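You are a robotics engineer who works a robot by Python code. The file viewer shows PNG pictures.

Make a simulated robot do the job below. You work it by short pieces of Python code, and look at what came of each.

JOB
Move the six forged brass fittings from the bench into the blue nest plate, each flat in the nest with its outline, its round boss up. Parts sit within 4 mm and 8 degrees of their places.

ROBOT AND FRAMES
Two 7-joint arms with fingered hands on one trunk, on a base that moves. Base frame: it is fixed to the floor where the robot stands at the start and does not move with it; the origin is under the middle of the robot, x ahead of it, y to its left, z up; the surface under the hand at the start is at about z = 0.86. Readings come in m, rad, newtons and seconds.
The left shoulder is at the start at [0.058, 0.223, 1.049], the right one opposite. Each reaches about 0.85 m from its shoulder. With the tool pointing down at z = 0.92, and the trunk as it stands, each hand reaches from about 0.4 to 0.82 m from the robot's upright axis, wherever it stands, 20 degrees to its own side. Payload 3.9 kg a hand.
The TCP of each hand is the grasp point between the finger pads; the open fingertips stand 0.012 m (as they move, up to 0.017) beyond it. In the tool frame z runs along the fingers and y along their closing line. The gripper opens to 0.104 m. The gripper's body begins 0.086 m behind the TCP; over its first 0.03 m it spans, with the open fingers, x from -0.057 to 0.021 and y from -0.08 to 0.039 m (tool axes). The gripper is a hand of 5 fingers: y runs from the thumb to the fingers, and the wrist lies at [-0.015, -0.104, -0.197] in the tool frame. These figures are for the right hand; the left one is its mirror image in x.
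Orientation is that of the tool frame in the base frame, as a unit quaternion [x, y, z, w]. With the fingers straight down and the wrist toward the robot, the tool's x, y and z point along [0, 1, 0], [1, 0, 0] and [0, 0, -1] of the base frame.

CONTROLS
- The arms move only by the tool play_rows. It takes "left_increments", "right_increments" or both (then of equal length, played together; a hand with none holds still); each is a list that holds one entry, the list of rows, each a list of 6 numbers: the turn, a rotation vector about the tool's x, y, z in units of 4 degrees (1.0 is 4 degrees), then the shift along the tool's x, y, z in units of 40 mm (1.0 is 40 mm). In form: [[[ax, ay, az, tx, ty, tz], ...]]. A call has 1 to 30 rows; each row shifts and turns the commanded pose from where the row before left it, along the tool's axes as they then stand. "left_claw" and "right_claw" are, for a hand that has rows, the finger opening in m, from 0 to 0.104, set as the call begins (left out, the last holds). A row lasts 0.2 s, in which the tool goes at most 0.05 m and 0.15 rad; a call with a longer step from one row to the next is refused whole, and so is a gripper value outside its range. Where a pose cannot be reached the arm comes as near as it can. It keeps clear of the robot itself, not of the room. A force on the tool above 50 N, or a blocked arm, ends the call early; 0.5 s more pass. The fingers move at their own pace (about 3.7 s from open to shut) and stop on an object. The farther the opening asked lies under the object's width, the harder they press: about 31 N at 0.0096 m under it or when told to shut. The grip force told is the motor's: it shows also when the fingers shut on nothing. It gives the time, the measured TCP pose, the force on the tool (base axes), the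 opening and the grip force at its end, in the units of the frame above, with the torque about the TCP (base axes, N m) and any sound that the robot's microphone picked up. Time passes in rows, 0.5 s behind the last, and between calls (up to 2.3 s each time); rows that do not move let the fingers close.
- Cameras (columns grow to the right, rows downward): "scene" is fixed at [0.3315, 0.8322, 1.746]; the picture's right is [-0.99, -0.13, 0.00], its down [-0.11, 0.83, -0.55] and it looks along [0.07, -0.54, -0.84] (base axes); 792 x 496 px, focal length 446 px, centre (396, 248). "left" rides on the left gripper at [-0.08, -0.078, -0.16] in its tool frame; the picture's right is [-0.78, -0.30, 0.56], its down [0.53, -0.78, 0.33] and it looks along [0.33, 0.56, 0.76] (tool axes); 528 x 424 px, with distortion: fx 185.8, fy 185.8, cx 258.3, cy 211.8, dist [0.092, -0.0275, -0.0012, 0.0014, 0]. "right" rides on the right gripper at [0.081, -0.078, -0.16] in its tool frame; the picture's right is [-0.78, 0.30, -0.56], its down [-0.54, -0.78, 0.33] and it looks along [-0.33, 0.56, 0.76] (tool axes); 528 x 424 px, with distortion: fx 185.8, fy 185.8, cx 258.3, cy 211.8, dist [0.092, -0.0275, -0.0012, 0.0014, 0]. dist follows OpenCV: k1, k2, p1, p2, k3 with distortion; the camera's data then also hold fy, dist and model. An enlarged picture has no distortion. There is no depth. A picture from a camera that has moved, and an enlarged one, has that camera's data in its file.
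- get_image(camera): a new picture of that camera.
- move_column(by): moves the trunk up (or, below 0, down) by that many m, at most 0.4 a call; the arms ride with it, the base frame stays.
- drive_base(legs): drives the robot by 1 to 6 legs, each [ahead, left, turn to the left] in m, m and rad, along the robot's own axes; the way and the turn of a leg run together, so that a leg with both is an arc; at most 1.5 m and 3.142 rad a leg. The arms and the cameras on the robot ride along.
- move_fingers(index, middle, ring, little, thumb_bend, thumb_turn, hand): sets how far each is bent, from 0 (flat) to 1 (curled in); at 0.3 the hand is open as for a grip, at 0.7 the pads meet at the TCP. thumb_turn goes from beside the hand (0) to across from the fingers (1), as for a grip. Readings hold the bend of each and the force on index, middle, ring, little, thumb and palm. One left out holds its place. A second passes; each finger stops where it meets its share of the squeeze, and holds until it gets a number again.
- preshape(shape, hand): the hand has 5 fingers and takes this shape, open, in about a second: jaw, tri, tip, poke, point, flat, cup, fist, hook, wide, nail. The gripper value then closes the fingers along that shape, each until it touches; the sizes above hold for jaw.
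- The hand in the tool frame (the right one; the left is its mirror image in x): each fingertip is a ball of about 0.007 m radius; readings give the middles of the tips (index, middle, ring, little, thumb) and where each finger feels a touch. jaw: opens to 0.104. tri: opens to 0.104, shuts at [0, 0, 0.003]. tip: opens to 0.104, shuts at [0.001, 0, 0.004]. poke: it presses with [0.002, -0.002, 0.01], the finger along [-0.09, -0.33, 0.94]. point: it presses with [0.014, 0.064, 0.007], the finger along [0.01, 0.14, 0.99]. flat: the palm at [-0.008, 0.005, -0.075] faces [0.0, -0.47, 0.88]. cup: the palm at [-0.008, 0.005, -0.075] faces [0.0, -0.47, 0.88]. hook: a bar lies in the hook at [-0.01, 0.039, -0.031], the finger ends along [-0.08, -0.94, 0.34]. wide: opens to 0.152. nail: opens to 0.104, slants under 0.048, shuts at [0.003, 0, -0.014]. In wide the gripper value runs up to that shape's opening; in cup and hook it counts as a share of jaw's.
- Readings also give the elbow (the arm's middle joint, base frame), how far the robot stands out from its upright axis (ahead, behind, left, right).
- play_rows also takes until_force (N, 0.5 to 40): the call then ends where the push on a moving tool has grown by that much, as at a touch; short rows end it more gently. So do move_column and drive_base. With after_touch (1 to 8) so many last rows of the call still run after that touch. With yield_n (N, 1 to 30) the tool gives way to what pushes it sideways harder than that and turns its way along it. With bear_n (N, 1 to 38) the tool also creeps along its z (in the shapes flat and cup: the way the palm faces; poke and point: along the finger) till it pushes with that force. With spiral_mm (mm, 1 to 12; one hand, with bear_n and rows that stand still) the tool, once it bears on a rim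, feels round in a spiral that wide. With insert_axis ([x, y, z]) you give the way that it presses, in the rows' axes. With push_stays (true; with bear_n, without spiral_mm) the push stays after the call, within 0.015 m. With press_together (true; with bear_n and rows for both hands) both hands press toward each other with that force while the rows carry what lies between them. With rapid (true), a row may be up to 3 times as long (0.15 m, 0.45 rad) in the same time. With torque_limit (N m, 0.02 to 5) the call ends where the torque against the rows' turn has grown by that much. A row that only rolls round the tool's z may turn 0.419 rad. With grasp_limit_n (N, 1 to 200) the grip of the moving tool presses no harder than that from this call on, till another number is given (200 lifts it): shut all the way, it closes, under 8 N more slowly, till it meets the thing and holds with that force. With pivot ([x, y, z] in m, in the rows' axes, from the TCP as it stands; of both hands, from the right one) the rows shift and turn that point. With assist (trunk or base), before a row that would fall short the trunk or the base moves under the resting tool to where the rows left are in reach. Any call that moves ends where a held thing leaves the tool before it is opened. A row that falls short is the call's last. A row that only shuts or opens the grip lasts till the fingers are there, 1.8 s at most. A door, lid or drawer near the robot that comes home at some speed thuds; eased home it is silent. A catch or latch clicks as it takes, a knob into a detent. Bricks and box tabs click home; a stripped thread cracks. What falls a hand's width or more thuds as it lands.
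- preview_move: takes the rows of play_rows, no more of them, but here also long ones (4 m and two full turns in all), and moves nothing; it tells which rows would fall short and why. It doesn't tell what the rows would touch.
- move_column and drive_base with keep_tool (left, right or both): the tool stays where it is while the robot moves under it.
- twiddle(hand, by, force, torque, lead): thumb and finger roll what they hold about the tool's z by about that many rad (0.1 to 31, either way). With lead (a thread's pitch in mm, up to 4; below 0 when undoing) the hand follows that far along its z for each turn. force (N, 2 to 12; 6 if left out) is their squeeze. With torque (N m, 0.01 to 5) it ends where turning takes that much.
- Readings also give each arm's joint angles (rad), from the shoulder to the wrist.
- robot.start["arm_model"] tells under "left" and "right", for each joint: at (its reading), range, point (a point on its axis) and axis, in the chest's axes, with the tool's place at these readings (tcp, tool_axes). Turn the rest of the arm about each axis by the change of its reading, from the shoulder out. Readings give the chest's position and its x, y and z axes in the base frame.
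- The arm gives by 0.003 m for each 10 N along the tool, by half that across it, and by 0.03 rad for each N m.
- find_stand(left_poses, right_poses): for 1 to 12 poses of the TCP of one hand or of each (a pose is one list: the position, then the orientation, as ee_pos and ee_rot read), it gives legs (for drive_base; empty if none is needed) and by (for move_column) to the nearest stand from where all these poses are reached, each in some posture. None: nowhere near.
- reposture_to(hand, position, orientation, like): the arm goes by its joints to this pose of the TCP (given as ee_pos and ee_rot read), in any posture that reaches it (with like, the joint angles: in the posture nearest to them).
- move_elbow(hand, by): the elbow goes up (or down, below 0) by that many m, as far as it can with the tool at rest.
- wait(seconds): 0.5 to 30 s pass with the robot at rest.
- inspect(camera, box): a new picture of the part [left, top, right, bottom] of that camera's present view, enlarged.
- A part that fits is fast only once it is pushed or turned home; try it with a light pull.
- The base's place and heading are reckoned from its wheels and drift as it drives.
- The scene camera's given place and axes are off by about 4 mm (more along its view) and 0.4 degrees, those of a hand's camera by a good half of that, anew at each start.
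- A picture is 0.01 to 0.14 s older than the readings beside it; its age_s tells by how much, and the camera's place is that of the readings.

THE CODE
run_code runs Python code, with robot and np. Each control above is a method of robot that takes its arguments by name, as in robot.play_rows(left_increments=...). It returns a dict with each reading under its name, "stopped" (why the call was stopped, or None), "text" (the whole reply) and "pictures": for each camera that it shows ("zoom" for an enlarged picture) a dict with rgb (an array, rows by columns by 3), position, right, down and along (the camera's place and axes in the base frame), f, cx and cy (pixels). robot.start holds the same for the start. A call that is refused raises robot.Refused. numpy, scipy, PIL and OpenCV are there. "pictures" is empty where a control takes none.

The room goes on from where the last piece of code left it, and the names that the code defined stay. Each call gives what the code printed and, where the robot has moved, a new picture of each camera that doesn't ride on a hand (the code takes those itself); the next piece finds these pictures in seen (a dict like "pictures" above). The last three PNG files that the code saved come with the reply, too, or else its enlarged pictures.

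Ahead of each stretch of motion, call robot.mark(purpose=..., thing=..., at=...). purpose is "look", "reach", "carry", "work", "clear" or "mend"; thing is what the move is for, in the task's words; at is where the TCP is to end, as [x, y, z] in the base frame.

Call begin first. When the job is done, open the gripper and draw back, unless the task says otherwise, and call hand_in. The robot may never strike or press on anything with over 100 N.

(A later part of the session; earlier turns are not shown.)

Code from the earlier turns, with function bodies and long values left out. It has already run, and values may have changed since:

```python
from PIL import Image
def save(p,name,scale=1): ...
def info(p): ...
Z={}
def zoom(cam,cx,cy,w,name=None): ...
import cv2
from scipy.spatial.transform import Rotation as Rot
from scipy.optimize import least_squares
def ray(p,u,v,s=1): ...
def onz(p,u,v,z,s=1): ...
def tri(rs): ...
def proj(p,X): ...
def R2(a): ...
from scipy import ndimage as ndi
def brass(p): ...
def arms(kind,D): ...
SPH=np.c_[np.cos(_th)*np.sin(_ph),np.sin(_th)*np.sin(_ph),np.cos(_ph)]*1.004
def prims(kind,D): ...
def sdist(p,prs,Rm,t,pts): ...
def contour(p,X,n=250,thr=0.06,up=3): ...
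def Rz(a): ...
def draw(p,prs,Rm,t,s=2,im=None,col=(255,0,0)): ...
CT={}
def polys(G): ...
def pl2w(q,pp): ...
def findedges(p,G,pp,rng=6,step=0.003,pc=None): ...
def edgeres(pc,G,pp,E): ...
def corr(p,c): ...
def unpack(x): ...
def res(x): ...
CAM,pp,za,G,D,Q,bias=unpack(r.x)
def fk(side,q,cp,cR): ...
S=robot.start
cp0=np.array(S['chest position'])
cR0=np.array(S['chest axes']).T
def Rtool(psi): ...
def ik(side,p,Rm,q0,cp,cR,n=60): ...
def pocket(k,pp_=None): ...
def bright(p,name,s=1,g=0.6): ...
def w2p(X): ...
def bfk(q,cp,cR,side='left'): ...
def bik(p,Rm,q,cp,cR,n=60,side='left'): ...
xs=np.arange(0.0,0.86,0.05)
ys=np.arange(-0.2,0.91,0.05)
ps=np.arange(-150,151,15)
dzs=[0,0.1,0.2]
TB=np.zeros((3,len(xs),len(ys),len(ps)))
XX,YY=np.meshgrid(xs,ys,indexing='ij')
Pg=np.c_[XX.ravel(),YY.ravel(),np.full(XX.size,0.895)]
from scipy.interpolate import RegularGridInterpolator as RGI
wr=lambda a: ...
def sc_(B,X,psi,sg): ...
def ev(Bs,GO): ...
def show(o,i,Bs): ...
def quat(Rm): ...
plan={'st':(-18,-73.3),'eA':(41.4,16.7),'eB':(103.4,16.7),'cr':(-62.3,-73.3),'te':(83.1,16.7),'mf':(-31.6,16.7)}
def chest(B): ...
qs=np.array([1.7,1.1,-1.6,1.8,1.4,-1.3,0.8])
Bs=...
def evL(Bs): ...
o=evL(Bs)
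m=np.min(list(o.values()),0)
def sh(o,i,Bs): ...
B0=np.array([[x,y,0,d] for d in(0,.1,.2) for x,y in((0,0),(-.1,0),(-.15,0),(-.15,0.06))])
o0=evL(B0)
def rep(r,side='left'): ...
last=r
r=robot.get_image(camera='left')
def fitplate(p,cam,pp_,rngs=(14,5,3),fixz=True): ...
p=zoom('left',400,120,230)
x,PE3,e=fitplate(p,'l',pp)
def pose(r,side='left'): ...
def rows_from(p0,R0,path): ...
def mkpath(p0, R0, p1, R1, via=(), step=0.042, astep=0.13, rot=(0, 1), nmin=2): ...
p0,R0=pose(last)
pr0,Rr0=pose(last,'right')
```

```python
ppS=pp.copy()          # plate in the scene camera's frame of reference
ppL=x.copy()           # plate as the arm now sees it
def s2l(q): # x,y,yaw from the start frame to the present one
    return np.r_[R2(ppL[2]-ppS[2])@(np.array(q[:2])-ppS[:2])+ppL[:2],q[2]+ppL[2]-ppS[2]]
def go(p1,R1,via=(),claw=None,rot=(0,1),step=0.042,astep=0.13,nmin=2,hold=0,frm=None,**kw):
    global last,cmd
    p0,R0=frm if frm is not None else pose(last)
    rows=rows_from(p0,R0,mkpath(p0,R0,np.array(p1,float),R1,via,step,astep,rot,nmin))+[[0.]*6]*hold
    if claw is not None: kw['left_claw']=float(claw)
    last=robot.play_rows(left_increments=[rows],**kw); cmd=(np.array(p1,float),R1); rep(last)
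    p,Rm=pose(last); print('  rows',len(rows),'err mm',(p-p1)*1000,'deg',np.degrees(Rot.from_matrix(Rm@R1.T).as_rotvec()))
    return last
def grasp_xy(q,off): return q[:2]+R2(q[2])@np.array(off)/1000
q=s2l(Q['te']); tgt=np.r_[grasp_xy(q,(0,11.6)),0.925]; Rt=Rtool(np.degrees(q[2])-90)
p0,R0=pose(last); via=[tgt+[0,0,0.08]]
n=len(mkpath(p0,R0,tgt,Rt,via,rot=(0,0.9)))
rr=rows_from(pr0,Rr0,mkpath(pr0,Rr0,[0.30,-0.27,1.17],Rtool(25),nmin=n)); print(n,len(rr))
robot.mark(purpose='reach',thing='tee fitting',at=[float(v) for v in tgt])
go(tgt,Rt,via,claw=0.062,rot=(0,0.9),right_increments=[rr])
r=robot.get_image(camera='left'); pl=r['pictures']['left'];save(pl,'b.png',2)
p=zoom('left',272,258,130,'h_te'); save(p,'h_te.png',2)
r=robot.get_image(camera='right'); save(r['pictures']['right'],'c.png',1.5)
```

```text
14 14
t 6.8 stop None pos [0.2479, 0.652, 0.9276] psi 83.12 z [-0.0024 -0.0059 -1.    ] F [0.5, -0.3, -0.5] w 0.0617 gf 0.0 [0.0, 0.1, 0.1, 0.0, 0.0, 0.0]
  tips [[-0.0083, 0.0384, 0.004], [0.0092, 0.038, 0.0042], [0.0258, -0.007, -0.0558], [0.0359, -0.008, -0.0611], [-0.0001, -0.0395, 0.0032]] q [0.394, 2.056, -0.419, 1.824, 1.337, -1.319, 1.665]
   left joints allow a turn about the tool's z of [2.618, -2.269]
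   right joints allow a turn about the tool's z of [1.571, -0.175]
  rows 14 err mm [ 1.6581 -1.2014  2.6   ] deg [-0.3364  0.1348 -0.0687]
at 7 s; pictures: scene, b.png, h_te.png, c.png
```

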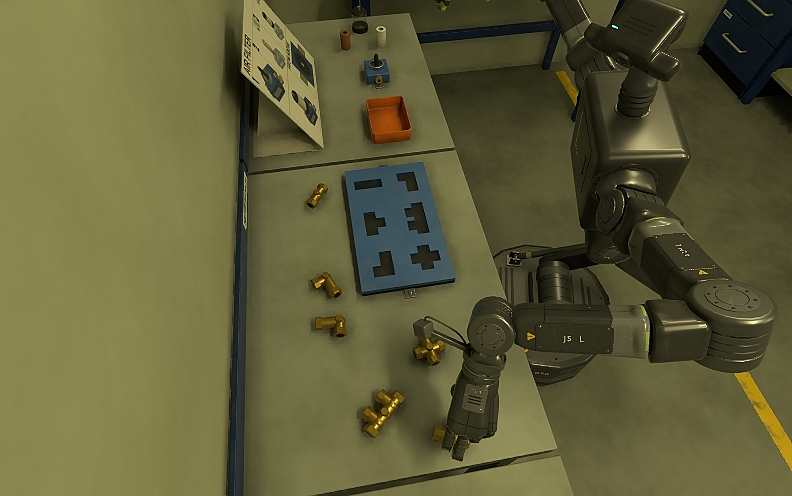

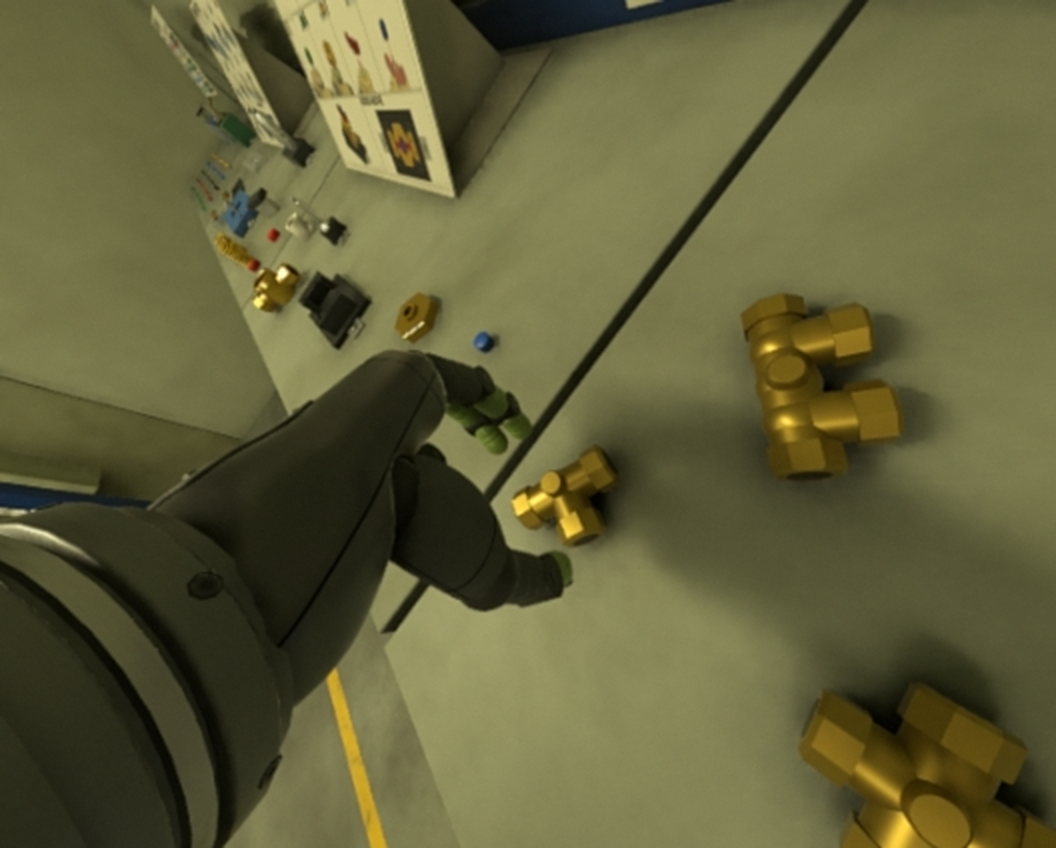

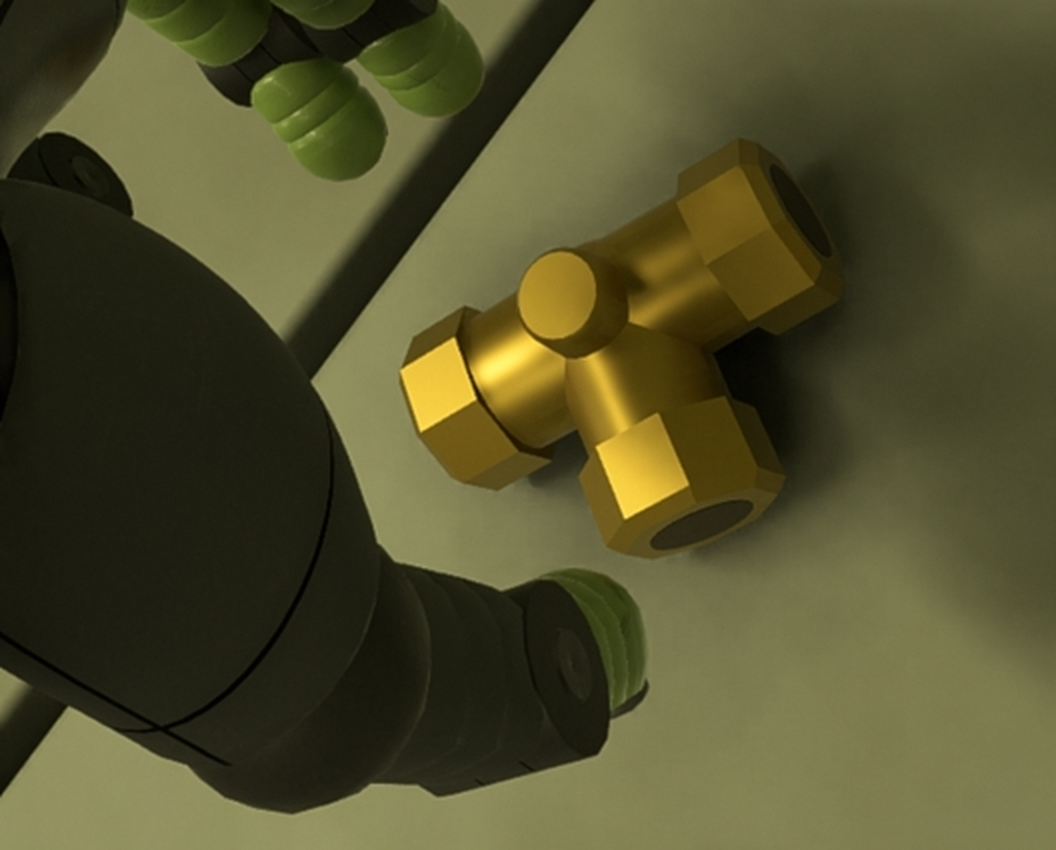

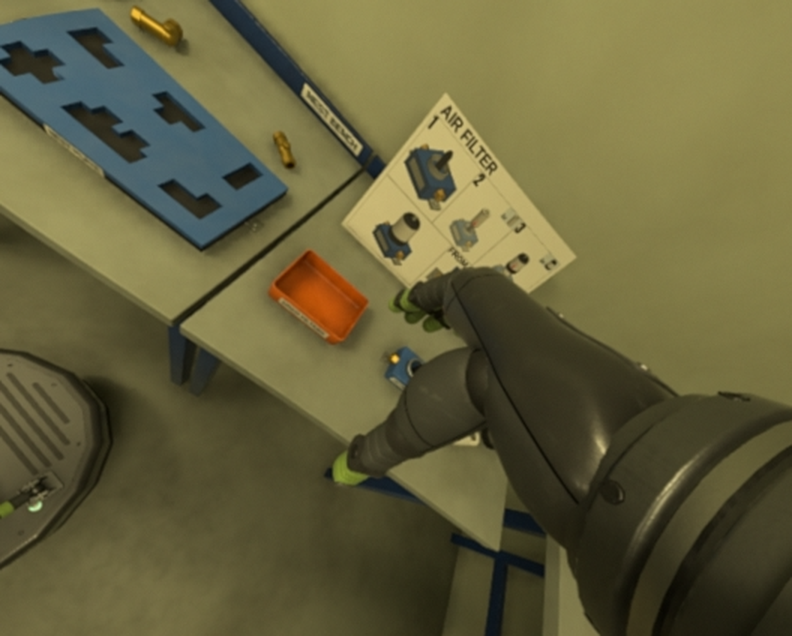

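```python
def camM(p):
    M=np.c_[p['right'],p['down'],p['along']];U,_,V=np.linalg.svd(M);return U@V
ps0,Rs0=pose(S); Tc=Rs0.T@(Z['l_n1']['position']-ps0); Rc=Rs0.T@camM(Z['l_n1']); print(Tc,Rc)
print(R0.T@(Z['l_n3']['position']-p0),Rot.from_matrix(Rc.T@R0.T@camM(Z['l_n3'])).as_rotvec())
def tcp_of(p):
    Rm=camM(p)@Rc.T; return p['position']-Rm@Tc,Rm
def psi(Rm): return np.degrees(np.arctan2(Rm[1,1],Rm[0,1]))
def now():
    p=robot.get_image(camera='left')['pictures']['left']; return tcp_of(p)
print(tcp_of(pl)[0],tcp_of(Z['h_te'])[0],now(),cmd[0])
def zoomat(cam,X,rad,name=None):
    p=robot.get_image(camera=cam)['pictures'][cam]
    uv=proj(p,np.array(X)+SPH*rad*[1,1,0.5]); a,b=uv.min(0),uv.max(0); H,W=p['rgb'].shape[:2]
    a=np.maximum(a,0);b=np.minimum(b,[W,H])
    z=robot.inspect(camera=cam,box=[float(v) for v in(*a,*b)])['pictures']['zoom']
    if name: Z[name]=z
    return z
def fitflat(p,cam,k,q,z=None,z0=None):
    pc=corr(p,CAM[cam]);prs=prims(k,D);zz=z if z is not None else z0;c=contour(pc,[*q[:2],zz])
    if z is None: f=lambda x:sdist(pc,prs,Rz(x[2]),x[[0,1,3]],c); x=np.r_[q[:3],z0];xs_=[.001,.001,.02,.001]
    else: f=lambda x:sdist(pc,prs,Rz(x[2]),np.r_[x[:2],z],c); x=np.array(q[:3]);xs_=[.001,.001,.02]
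    for ls,fs in(('soft_l1',2),('cauchy',0.7)): r=least_squares(f,x,loss=ls,f_scale=fs,x_scale=xs_);x=r.x
    return x,np.median(abs(r.fun)),c
for k,rad in(('te',0.045),('mf',0.055)):
    q=s2l(Q[k]);p=zoomat('left',[*q[:2],za],rad,'h1_'+k)
    x,e,c=fitflat(p,'l',k,q,za);print(k,(x-q)*1000,e);CT[k,'h1_'+k]=c
    x,e,c=fitflat(p,'l',k,q,None,za);print(k,(x-np.r_[q,za])*1000,e)
p=zoom('left',265,250,110);Z['h1_f']=p;pc=corr(p,CAM['l']);tp,tR=tcp_of(p)
im=cv2.resize(p['rgb'].astype('uint8'),None,fx=2,fy=2,interpolation=cv2.INTER_CUBIC)
for i in(0,1,4): im=draw(pc,[SPH*0.007+last['left_fingertips'][i]],tR,tp,2,im)
Image.fromarray(im).save('a.png')
```

```text
[-0.0777 -0.0788 -0.1594] [[-0.7773  0.5346  0.3318]
 [-0.2971 -0.7766  0.5555]
 [ 0.5547  0.3333  0.7624]]
[-0.08   -0.0774 -0.1604] [-0.0024 -0.0031  0.0024]
[0.2502 0.6526 0.9281] [0.2502 0.6526 0.9281] (array([0.2502, 0.6526, 0.9281]), array([[-0.9931,  0.1172, -0.005 ],
       [ 0.1172,  0.9931, -0.0027],
       [ 0.0046, -0.0033, -1.    ]])) [0.2462 0.6532 0.925 ]
te [ 3.8004  0.756  -0.8529] 0.7382579491302481
te [ 4.1163  0.3862 -1.2453  0.7585] 0.5712050046975747
mf [ 4.3442  0.8863 -0.8459] 0.8404195073496936
mf [4.0542 0.4621 2.3847 1.221 ] 0.6217486272413311
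at 7 s; pictures: a.png
```

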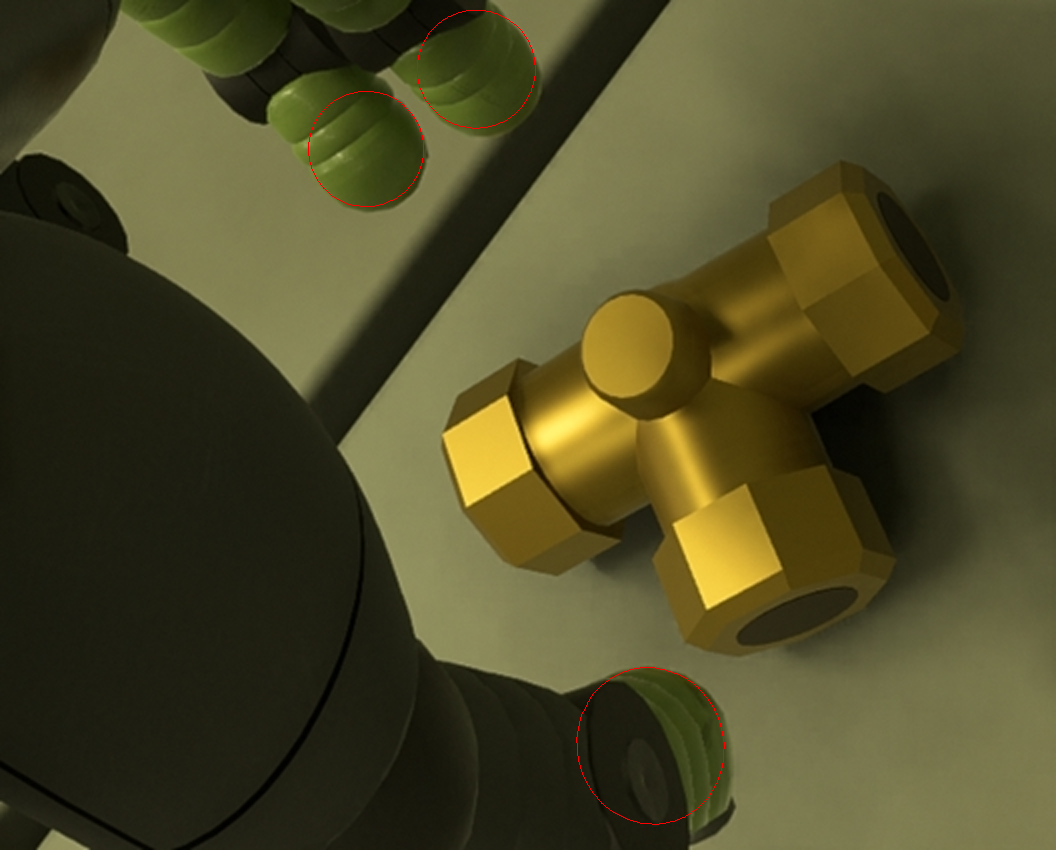

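```python
p1_,R1_=pose(last)
HE=[(Rm.T@(p['position']-t),Rm.T@camM(p)) for p,t,Rm in((Z['l_n1'],ps0,Rs0),(Z['l_n3'],p0,R0),(Z['h_te'],p1_,R1_))]
Rc=Rot.from_matrix([h[1] for h in HE]).mean().as_matrix(); Tc=np.array([-0.0798,-0.078,-0.160])
for t_,R_ in HE: print(t_,Rot.from_matrix(Rc.T@R_).as_rotvec())
def fix(p,tp=None):
    t,Rm=tp or pose(last); q=dict(p); q['position']=t+Rm@Tc; q['right'],q['down'],q['along']=(Rm@Rc).T; return q
for k in('te','mf'):
    q=s2l(Q[k]);p=fix(Z['h1_'+k])
    x,e,c=fitflat(p,'l',k,q,za);print(k,(x-q)*1000,e)
    x,e,c=fitflat(p,'l',k,q,None,za);print(k,(x-np.r_[q,za])*1000,e)
    if k=='te': xt=x
pc=corr(fix(Z['h1_f']),CAM['l']);im=None
for i in(0,1,4): im=draw(pc,[SPH*0.007+last['left_fingertips'][i]],R1_,p1_,2,im)
im=draw(pc,prims('te',D),Rz(xt[2]),xt[[0,1,3]],2,im)
Image.fromarray(im).save('a.png')
# refine the part's sizes from the two close pictures (arm lengths keep the scale)
kk=['W','Ln','ch','rt','rs','rb','rb2','hb','Lb','Ltb']
def f(x):
    D2=dict(D);D2.update({k:D[k]+x[12+i] for i,k in enumerate(kk)});o=[]
    for j,k in enumerate(('te','mf')):
        q=s2l(Q[k]);y=x[6*j:6*j+6]
        o.append(sdist(corr(fix(Z['h1_'+k]),CAM['l']),prims(k,D2),Rot.from_rotvec(y[3:]*.0175).as_matrix()@Rz(q[2]),np.r_[q[:2],za]+y[:3]*.001,CT[k,'h1_'+k]))
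    return np.r_[np.concatenate(o),x[12:]]
r=least_squares(f,np.zeros(22),loss='soft_l1',f_scale=.5);print(r.x[:6],r.x[6:12],{k:round(D[k]+r.x[12+i],2) for i,k in enumerate(kk)},np.median(abs(r.fun)))
```

```text
[-0.0777 -0.0788 -0.1594] [ 0.0008  0.0026 -0.0004]
[-0.08   -0.0774 -0.1604] [-0.0015 -0.0005  0.0021]
[-0.0806 -0.0781 -0.1595] [ 0.0007 -0.0021 -0.0017]
te [ 3.1116  0.787  -1.8898] 0.8552517461951936
te [ 3.5731  0.2534 -2.8026  1.0553] 0.5787080523747292
mf [ 3.8828  0.6601 -2.1275] 0.965042343551552
mf [3.4991 0.1465 1.1288 1.5151] 0.6767080605985285
[ 0.4605  4.0514 -7.0164  1.7438  2.1736  0.6774] [ 5.4136  2.646  -5.5279  3.2121  0.7485  0.2997] {'W': np.float64(13.37), 'Ln': np.float64(12.37), 'ch': np.float64(1.4), 'rt': np.float64(11.92), 'rs': np.float64(13.0), 'rb': np.float64(7.17), 'rb2': np.float64(7.95), 'hb': np.float64(18.23), 'Lb': np.float64(32.55), 'Ltb': np.float64(33.49)} 0.7628629287498612
at 7 s; pictures: a.png
```

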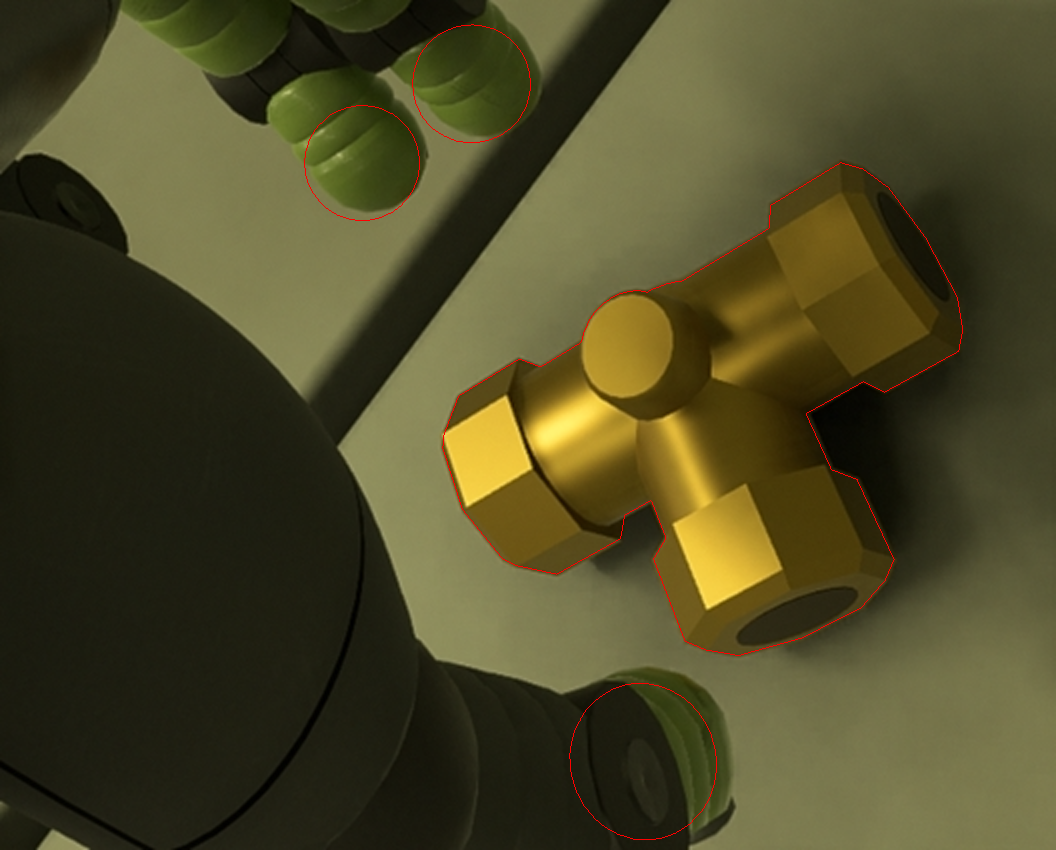

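```python
CAM['l0']=CAM['l'].copy(); CAM['l']=CAM['l0']+[-0.0011,0.0012,0,0,0,0]
def refine(pc,prs,Rm,t,c,gate=4):
    # keep outline points near the model and move them to the half-way colour
    d=sdist(pc,prs,Rm,t,c); n=np.c_[sdist(pc,prs,Rm,t,c+[.01,0])-d,sdist(pc,prs,Rm,t,c+[0,.01])-d]; n/=np.linalg.norm(n,axis=1)[:,None]
    a=pc['rgb'].astype(float);H,W=a.shape[:2];ss=np.arange(-4,4.01,0.25);out=[]
    for u,nn,dd in zip(c,n,d):
        if abs(dd)>gate or not(5<u[0]<W-5 and 5<u[1]<H-5): continue
        col=0
        for o in(-1,0,1):
            xy=u+np.outer(ss,nn)-0.5+o*np.array([-nn[1],nn[0]]); col=col+np.stack([ndi.map_coordinates(a[...,j],[xy[:,1],xy[:,0]],order=1) for j in range(3)],1)/3
        ci,co=col[2:7].mean(0),col[-8:-3].mean(0);v=co-ci
        if v@v<12**2: continue
        f=(col-ci)@v/(v@v);j=np.where((f[:-1]<0.5)&(f[1:]>=0.5))[0]
        if not len(j): continue
        j=j[np.argmin(abs(ss[j]))]; s0=ss[j]+0.25*(0.5-f[j])/(f[j+1]-f[j])
        if abs(s0)<2.5: out.append(u+s0*nn)
    return np.array(out)
def fit6(p,cam,k,Rm,t,tilt=0.003,zs=None,thr=0.06):
    pc=corr(p,CAM[cam]);prs=prims(k,D);c=contour(pc,t,500,thr);x=np.zeros(6)
    P_=lambda x:(Rot.from_rotvec(x[3:]*.02).as_matrix()@Rm,t+x[:3]*.001)
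    for it,fs in enumerate((6,1.5,0.5,0.5)):
        cc=c if it<2 else refine(pc,prs,*P_(x),c)
        def f(x):
            d=sdist(pc,prs,*P_(x),cc); return np.r_[np.sign(d)*np.sqrt(np.log1p((d/fs)**2))*0.5,x[3:5]*.02/(tilt if it else min(tilt,0.01)),x[2]*.001/(zs or (1 if it else 0.002))]
        r=least_squares(f,x,diff_step=None,max_nfev=40);x=r.x
    d=sdist(pc,prs,*P_(x),cc)
    return (*P_(x),np.median(abs(d)),cc,pc)
def ypr(Rm): return np.degrees(Rot.from_matrix(Rm).as_euler('ZYX'))
def overlay(pc,k,Rm,t,cc=None,name='a.png',extra=None):
    im=draw(pc,prims(k,D),Rm,t,2)
    if cc is not None:
        for u in cc: cv2.circle(im,tuple(np.round(u*2-.5).astype(int)),1,(0,255,255),-1)
    if extra is not None:
        for q in polys(G).values(): 
            X=pl2w(q,extra)
            if ((X-pc['position'])@pc['along']).min()>0.03: cv2.polylines(im,[np.round((proj(pc,X)*2-.5)*16).astype('int32')],True,(255,255,255),1,shift=4)
    Image.fromarray(im).save(name)
FT={}
for k,nm in(('te','a.png'),('mf','b.png')):
    q=s2l(Q[k])
    for tl in (0.2,0.003):
        Rm,t,e,cc,pc=fit6(fix(Z['h1_'+k]),'l',k,Rz(q[2]),np.r_[q[:2],za],tl);print(k,(t-np.r_[q[:2],za])*1000,ypr(Rm),e,len(cc))
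    overlay(pc,k,Rm,t,cc,nm);FT[k]=(Rm,t,cc,pc)
kk=['W','Ln','ch','rt','rs','rb','rb2','hb','Lb','Ltb','Lm']
def f(x):
    D2=dict(D);D2.update({k:D[k]+x[8+i] for i,k in enumerate(kk)});o=[]
    for j,(k,(Rm,t,cc,pc)) in enumerate(FT.items()):
        y=x[4*j:4*j+4]; o.append(sdist(pc,prims(k,D2),Rz(y[3]*.0175)@Rm,t+y[:3]*.001,cc))
    return np.r_[np.concatenate(o),x[8:]]
r=least_squares(f,np.zeros(19),loss='cauchy',f_scale=.5);print(r.x[:4],r.x[4:8],{k:round(float(D[k]+r.x[8+i]),2) for i,k in enumerate(kk)},D['Lst'],np.median(abs(r.fun)))
```

```text
te [ 2.9111 -1.4076  3.9584] [172.4371   1.5424  -1.6285] 0.478932315615225 385
te [ 2.7814 -1.0558  3.2436] [173.0298   0.0969   0.0823] 0.5882166743738253 388
mf [ 1.4401 -0.7357  3.4113] [-121.7253   -0.9102   -0.108 ] 0.3650117890524882 455
mf [ 1.5044 -0.713   3.0854] [-121.6687   -0.3452   -0.0417] 0.39025272945588085 455
[-0.3403  0.3879 -0.8907  0.1128] [ 0.3645  0.3942 -1.2602  0.0239] {'W': 12.98, 'Ln': 12.99, 'ch': 2.05, 'rt': 11.6, 'rs': 12.64, 'rb': 7.17, 'rb2': 6.59, 'hb': 18.27, 'Lb': 31.9, 'Ltb': 33.81, 'Lm': 45.9} 33.84538055883624 0.16806558189688303
at 7 s; pictures: a.png, b.png
```

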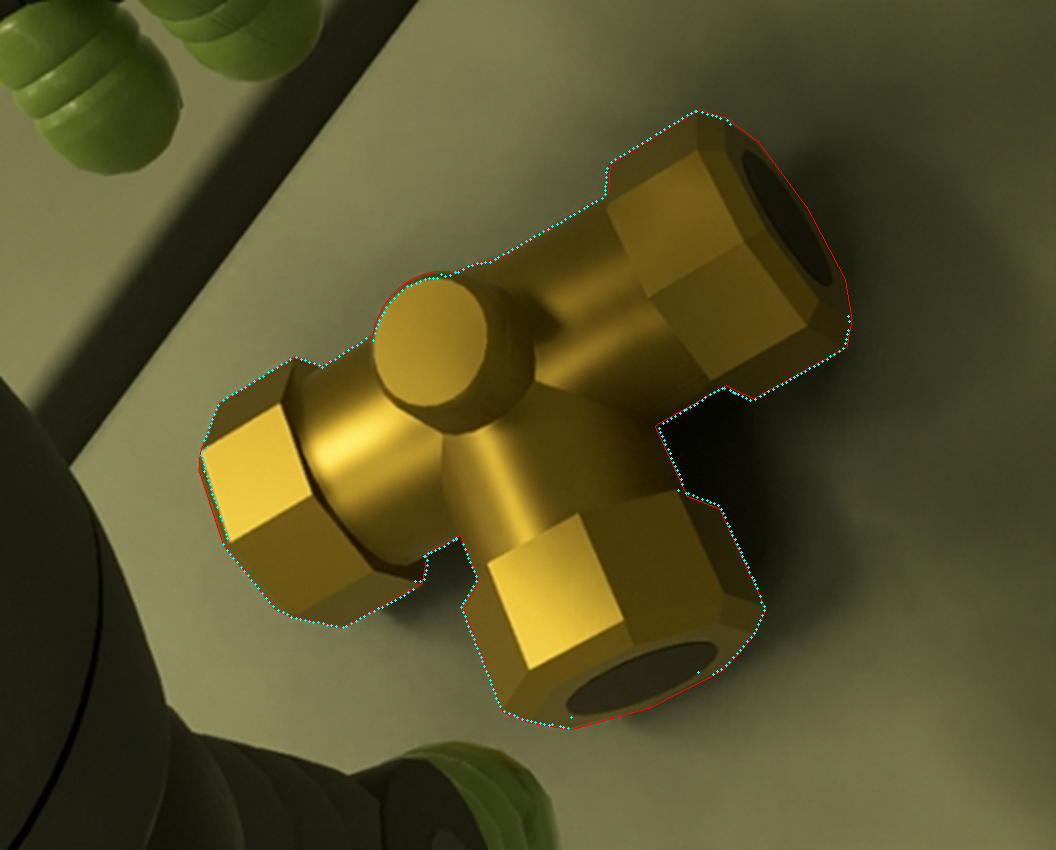

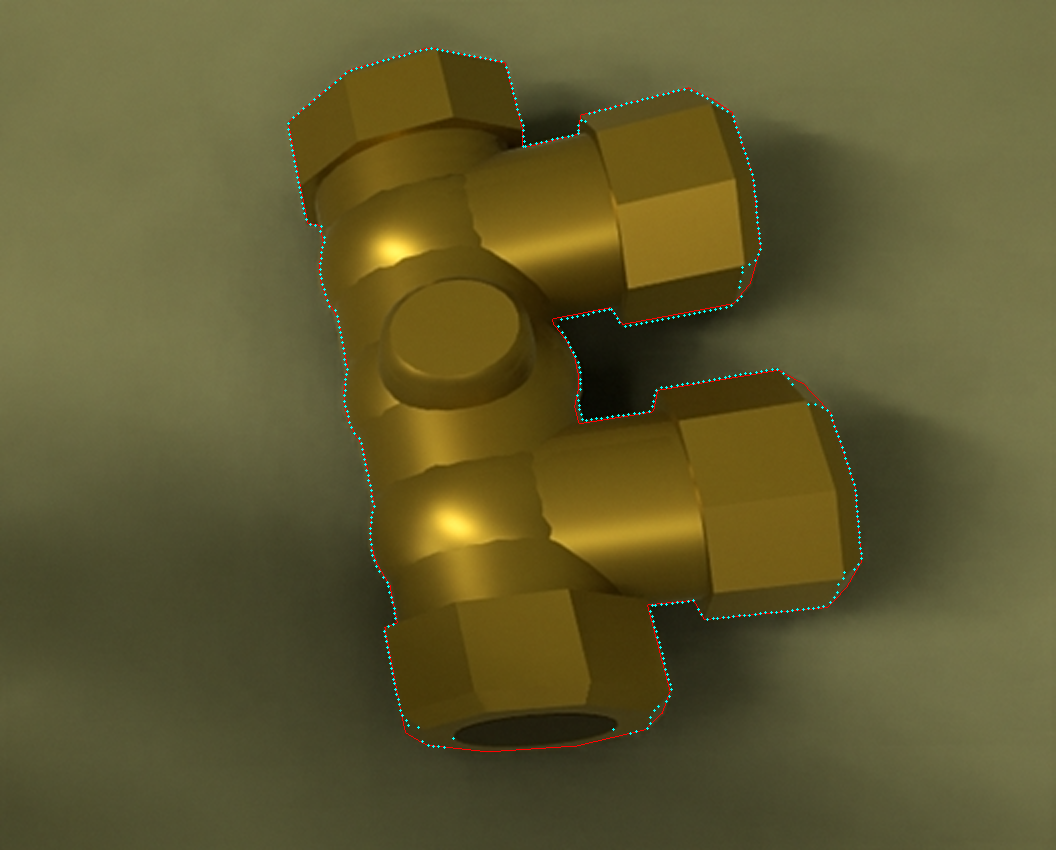

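```python
D=dict(W=13.0,Ln=13.0,ch=2.0,rt=11.66,rs=12.7,rb=7.8,rb2=6.7,hb=18.2,Lst=34.0,Lb=32.0,Ll=50.0,Lm=46.0,Ltb=34.0)
G=dict(h=14.2,a35=35.2,a33=33.2,a51=51.2,a47=47.2,atb=35.2,stx=50,sty=-125,tex=60,tey=0,e1x=40,e1y=135,crx=-50,cry=115,mfx=-60,mfy=2,e2x=-60,e2y=-135,ox=105,oy=180)
for k in('te','mf'):
    q=s2l(Q[k])
    for tl in (0.2,0.003):
        Rm,t,e,cc,pc=fit6(fix(Z['h1_'+k]),'l',k,Rz(q[2]),np.r_[q[:2],za],tl);print(k,t,(t-np.r_[q[:2],za])*1000,ypr(Rm),e,len(cc))
    FT[k]=(Rm,t,cc,pc)
print(last['chest position'],last['chest axes'],last['robot x, y, heading'])
```

```text
te [0.2497 0.6645 0.8744] [ 2.1229 -0.195   1.3597] [173.1727  -0.0099   0.0984] 0.21651039172729725 388
te [0.2497 0.6645 0.8744] [ 2.1206 -0.194   1.3622] [173.163    0.0056   0.0352] 0.21994049641570257 388
mf [0.3765 0.6387 0.8741] [ 2.0325 -0.1263  1.152 ] [-121.6189   -0.1594    0.0858] 0.15363964099310579 453
mf [0.3765 0.6387 0.8741] [ 2.0477 -0.1102  1.101 ] [-121.6081   -0.086     0.0305] 0.15809836543374445 453
[-0.099, 0.0257, 1.0566] [[0.9857, 0.0007, -0.1686], [-0.0009, 1.0, -0.0006], [0.1686, 0.0007, 0.9857]] [-0.1176, 0.0265, 0.002]
at 7 s; pictures: none, as the robot has not moved
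```

```python
def grasp_pose(Rm,t,off,dpsi,dz=0.0087):
    y=np.radians(ypr(Rm)[0]); return np.r_[t[:2]+R2(y)@np.array(off)/1000,t[2]+dz],Rtool(np.degrees(y)+dpsi)
def inhand(k,Rm,t,tilt=0.003,rad=0.048,name='a.png',off=(0,0,0),thr=0.06):
    p=zoomat('left',t+Rm@np.array(off)/1000,rad); Rm,t,e,cc,pc=fit6(fix(p),'l',k,Rm,t,tilt,thr=thr); tp,tR=pose(last)
    print(k,'world',t,ypr(Rm),'fit',round(e,2),len(cc),'| in tool mm',tR.T@(t-tp)*1000,'rel yaw %.2f'%wr(psi(tR)-ypr(Rm)[0]))
    overlay(pc,k,Rm,t,cc,name); return Rm,t,tR.T@Rm,tR.T@(t-tp)
Rm,t=FT['te'][:2]
gp,gR=grasp_pose(Rm,t,(0,11.5),-90)
robot.mark(purpose='reach',thing='tee fitting',at=gp.tolist())
go(gp,gR,via=[gp+[0,0,0.025]],step=0.025)
Rm,t,hR,ht=inhand('te',Rm,t)
```

```text
t 8.0 stop None pos [0.2473, 0.6536, 0.8825] psi 83.23 z [-0.0015  0.0081 -1.    ] F [-0.1, -0.5, 0.6] w 0.0617 gf 0.1 [0.1, 0.0, 0.0, 0.0, 0.0, 0.0]
  tips [[-0.0083, 0.0384, 0.004], [0.0092, 0.038, 0.0042], [0.0258, -0.007, -0.0558], [0.0359, -0.008, -0.0611], [-0.0001, -0.0395, 0.0032]] q [0.363, 1.993, -0.478, 1.847, 1.234, -1.271, 1.749]
   left joints allow a turn about the tool's z of [2.967, -2.269]
  rows 4 err mm [-1.0695  0.4927 -0.5528] deg [0.4645 0.0871 0.0704]
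te world [0.2488 0.6638 0.875 ] [173.3614  -0.0127   0.0558] fit 0.23 341 | in tool mm [-0.3058 10.2628  7.6084] rel yaw -90.13
at 8 s; pictures: scene, a.png
```

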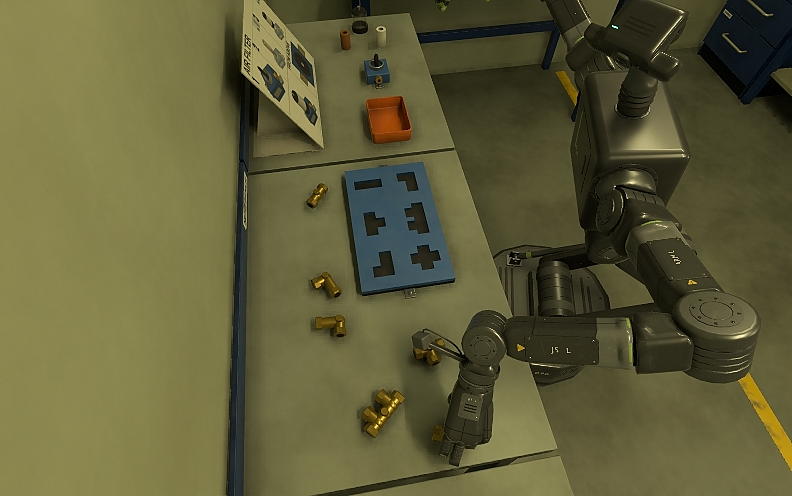

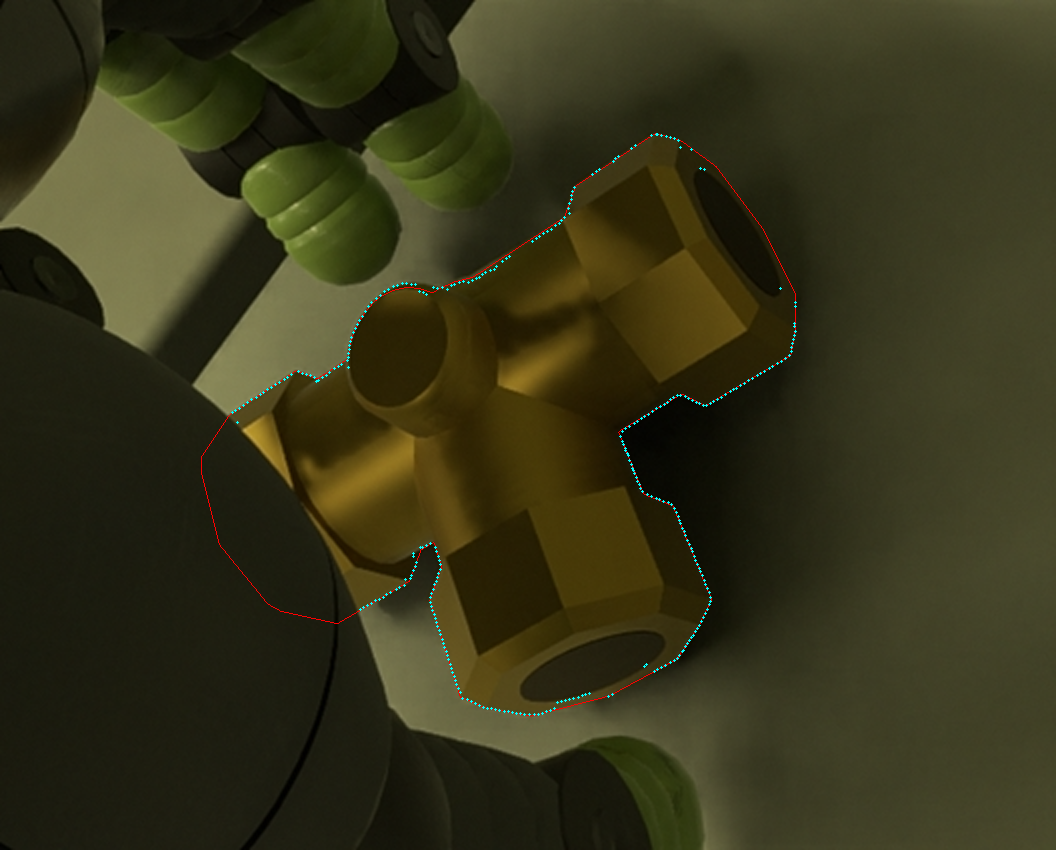

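```python
def shift(d,claw=None,n=1,hold=0,turn=0,**kw):
    # d: shift in base axes; turn: degrees about the upright
    global last
    p0,R0=pose(last); path=[(p0+np.array(d)*(i+1)/n,Rz(np.radians(turn)*(i+1)/n)@R0) for i in range(n)]
    if claw is not None: kw['left_claw']=float(claw)
    last=robot.play_rows(left_increments=[rows_from(p0,R0,path)+[[0.]*6]*hold],**kw); rep(last); print('  moved mm',(pose(last)[0]-p0)*1000); return last
S2=set(S)|{"left joints allow a turn about the tool's z of","right joints allow a turn about the tool's z of"}
shift([0,-0.001,0.001],claw=0.033,hold=2,grasp_limit_n=20)
Rm,t,hR,ht=inhand('te',Rm,t,tilt=0.05)
```

```text
t 9.0 stop None pos [0.2477, 0.6511, 0.8856] psi 83.35 z [-0.0016  0.0061 -1.    ] F [-0.6, -0.9, 2.7] w 0.0418 gf 20.3 [6.0, 5.9, 0.1, 0.1, 12.8, 0.0]
  tips [[-0.0077, 0.0277, 0.0029], [0.0073, 0.0277, 0.0026], [0.025, -0.0074, -0.0576], [0.0358, -0.0082, -0.0636], [0.0005, -0.0248, 0.0019]] q [0.365, 1.998, -0.471, 1.852, 1.237, -1.276, 1.751]
   left_mean force [-0.19, -0.53, 0.81]
   left_touch [[-0.0089, 0.0238, 0.0057], [0.0078, 0.0239, 0.0079], None, None, [-0.0005, -0.0203, 0.0029]]
   right_mean force [-0.04, -0.34, 0.32]
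   left joints allow a turn about the tool's z of [2.967, -2.269]
  moved mm [ 0.4 -2.5  3.1]
te world [0.2494 0.6622 0.8754] [173.9903  -0.2744   5.3925] fit 0.2 257 | in tool mm [-0.4295 11.168  10.2343] rel yaw -90.64
at 9 s; pictures: scene, a.png
```

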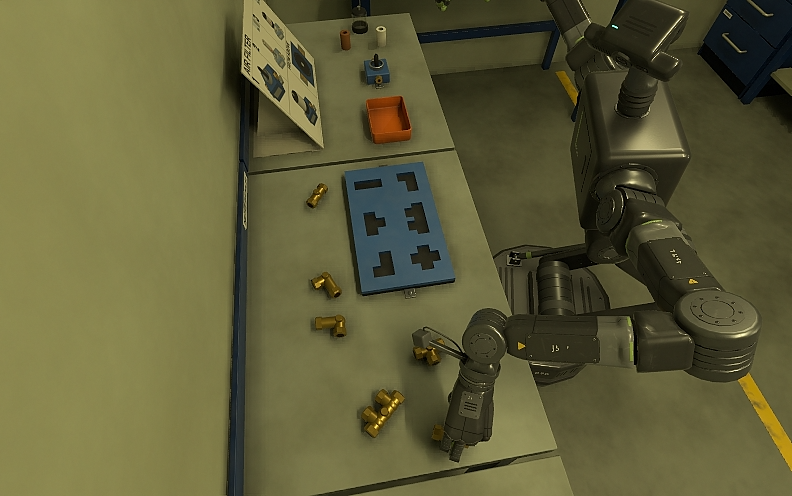

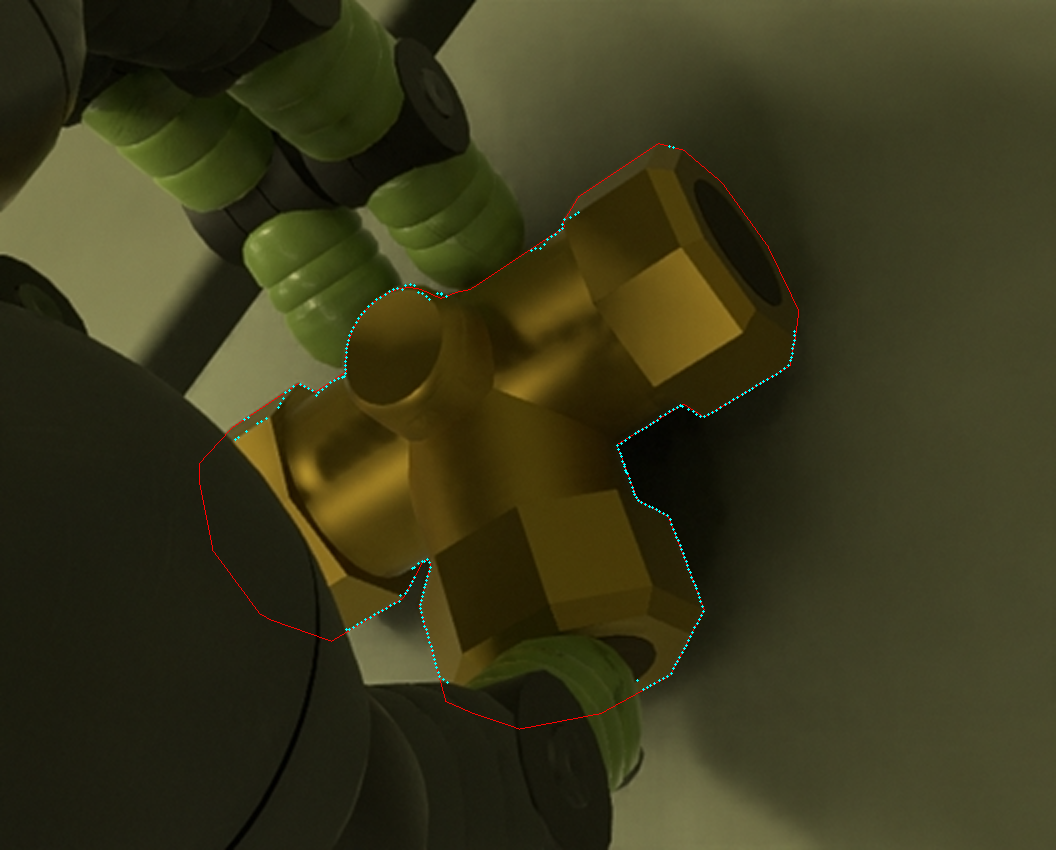

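```python
robot.mark(purpose='carry',thing='tee fitting',at=[0.456,0.206,0.895])
shift([0,0,0.02],n=3)
Rm,t,hR,ht=inhand('te',pose(last)[1]@hR,pose(last)[0]+pose(last)[1]@ht,tilt=0.05)
```

```text
t 10.1 stop None pos [0.2484, 0.6519, 0.9045] psi 83.35 z [-0.0018  0.0041 -1.    ] F [0.4, 1.0, -3.8] w 0.0354 gf 8.2 [4.2, 3.7, 0.0, 0.0, 5.8, 0.0]
  tips [[-0.009, 0.0247, 0.0035], [0.0091, 0.0249, 0.0035], [0.0254, -0.0051, -0.0652], [0.0367, -0.0062, -0.0708], [0.0001, -0.0248, 0.0031]] q [0.382, 2.019, -0.449, 1.841, 1.278, -1.299, 1.712]
   left_touch [[-0.0063, 0.0207, 0.0049], [0.0056, 0.02, 0.0043], None, None, [0.0001, -0.0197, 0.004]]
   left joints allow a turn about the tool's z of [2.793, -2.094]
  moved mm [ 0.7  0.8 18.9]
te world [0.2498 0.6633 0.8875] [174.7193   0.0845  13.8322] fit 0.24 283 | in tool mm [-0.0975 11.4333 17.0788] rel yaw -91.37
at 10 s; pictures: scene, a.png
```

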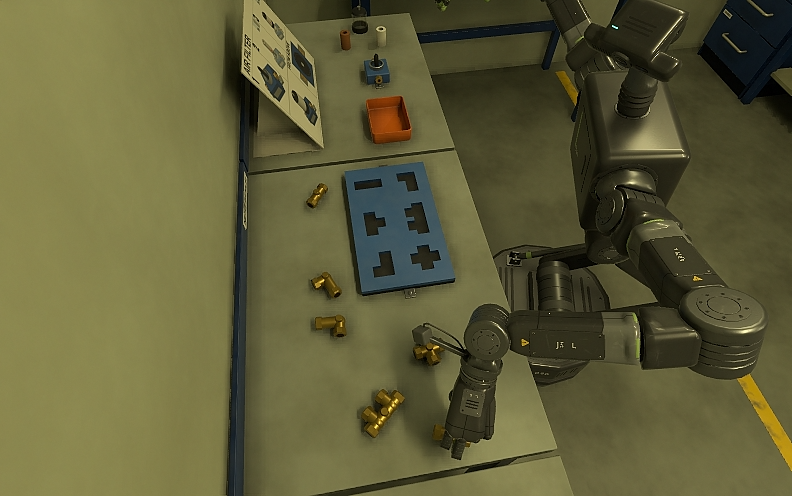

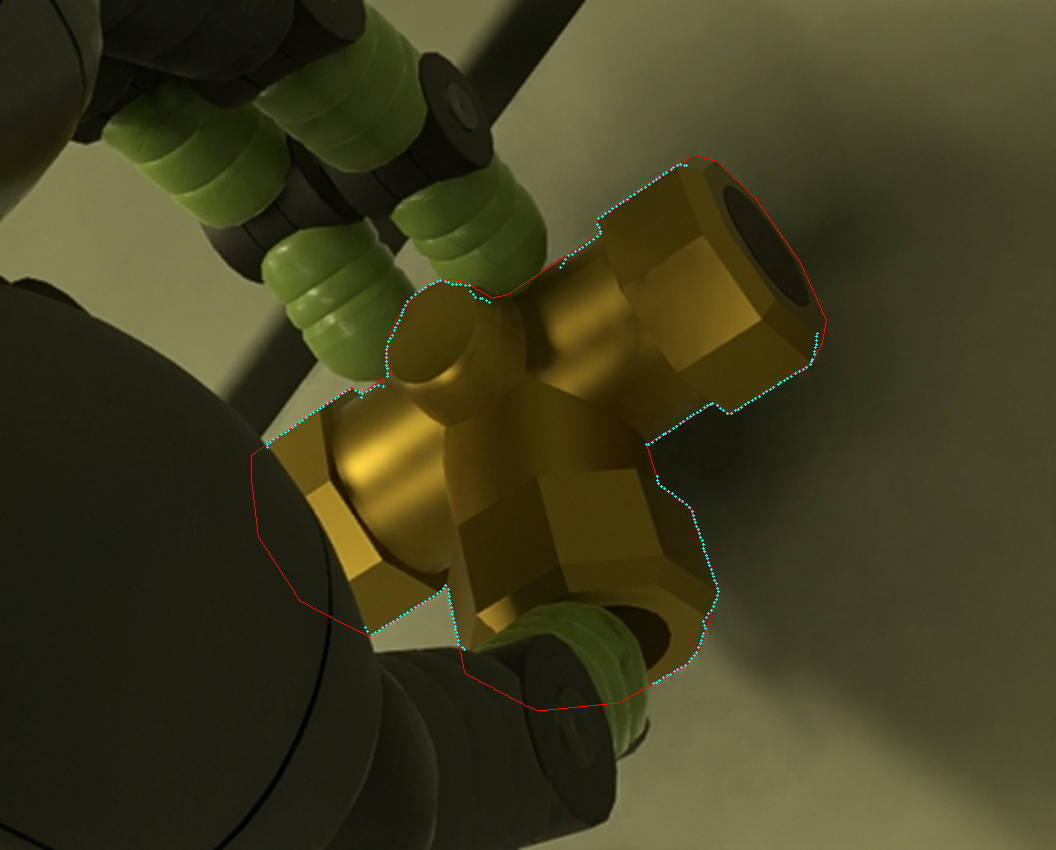

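```python
robot.mark(purpose='mend',thing='tee fitting',at=[0.2484,0.652,0.879])
shift([0,0,-0.0125],n=2)
shift([0,0,0],claw=0.058,hold=1)
Rm,t,hR,ht=inhand('te',Rz(np.radians(174)),np.array([0.2495,0.6635,0.8745]))
```

```text
t 11.0 stop None pos [0.2477, 0.6518, 0.8919] psi 83.35 z [-0.0016  0.0061 -1.    ] F [-0.3, 0.4, -0.6] w 0.0355 gf 9.2 [4.8, 5.0, 0.0, 0.0, 6.2, 0.1]
  tips [[-0.009, 0.0247, 0.0035], [0.0096, 0.0251, 0.0044], [0.0248, -0.0044, -0.0659], [0.0371, -0.006, -0.0717], [-0.0002, -0.0237, 0.0038]] q [0.377, 2.005, -0.468, 1.848, 1.25, -1.286, 1.735]
   left_touch [[-0.0058, 0.0216, 0.0051], [0.0077, 0.0222, 0.0049], None, None, [0.0005, -0.0186, 0.0034]]
   left joints allow a turn about the tool's z of [2.793, -2.269]
  moved mm [ -0.7  -0.1 -12.6]
t 12.6 stop None pos [0.2479, 0.6523, 0.8916] psi 83.35 z [-0.0036  0.0062 -1.    ] F [0.5, 0.7, -0.4] w 0.0581 gf 0.0 [0.0, 0.0, 0.0, 0.1, 0.0, 0.0]
  tips [[-0.0088, 0.0361, 0.0041], [0.0092, 0.0363, 0.0048], [0.0249, -0.0074, -0.0561], [0.0368, -0.0086, -0.0614], [0.0, -0.0366, 0.0033]] q [0.374, 2.002, -0.466, 1.847, 1.25, -1.286, 1.737]
   left_mean force [-0.22, 0.05, 0.38]
   right_mean force [0.04, 0.06, -0.11]
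   left joints allow a turn about the tool's z of [2.793, -2.269]
  moved mm [ 0.2  0.5 -0.3]
te world [0.2487 0.6616 0.8754] [174.2187  -0.017    0.0445] fit 0.21 337 | in tool mm [ 0.2538  9.2727 16.2846] rel yaw -90.87
at 13 s; pictures: scene, a.png
```

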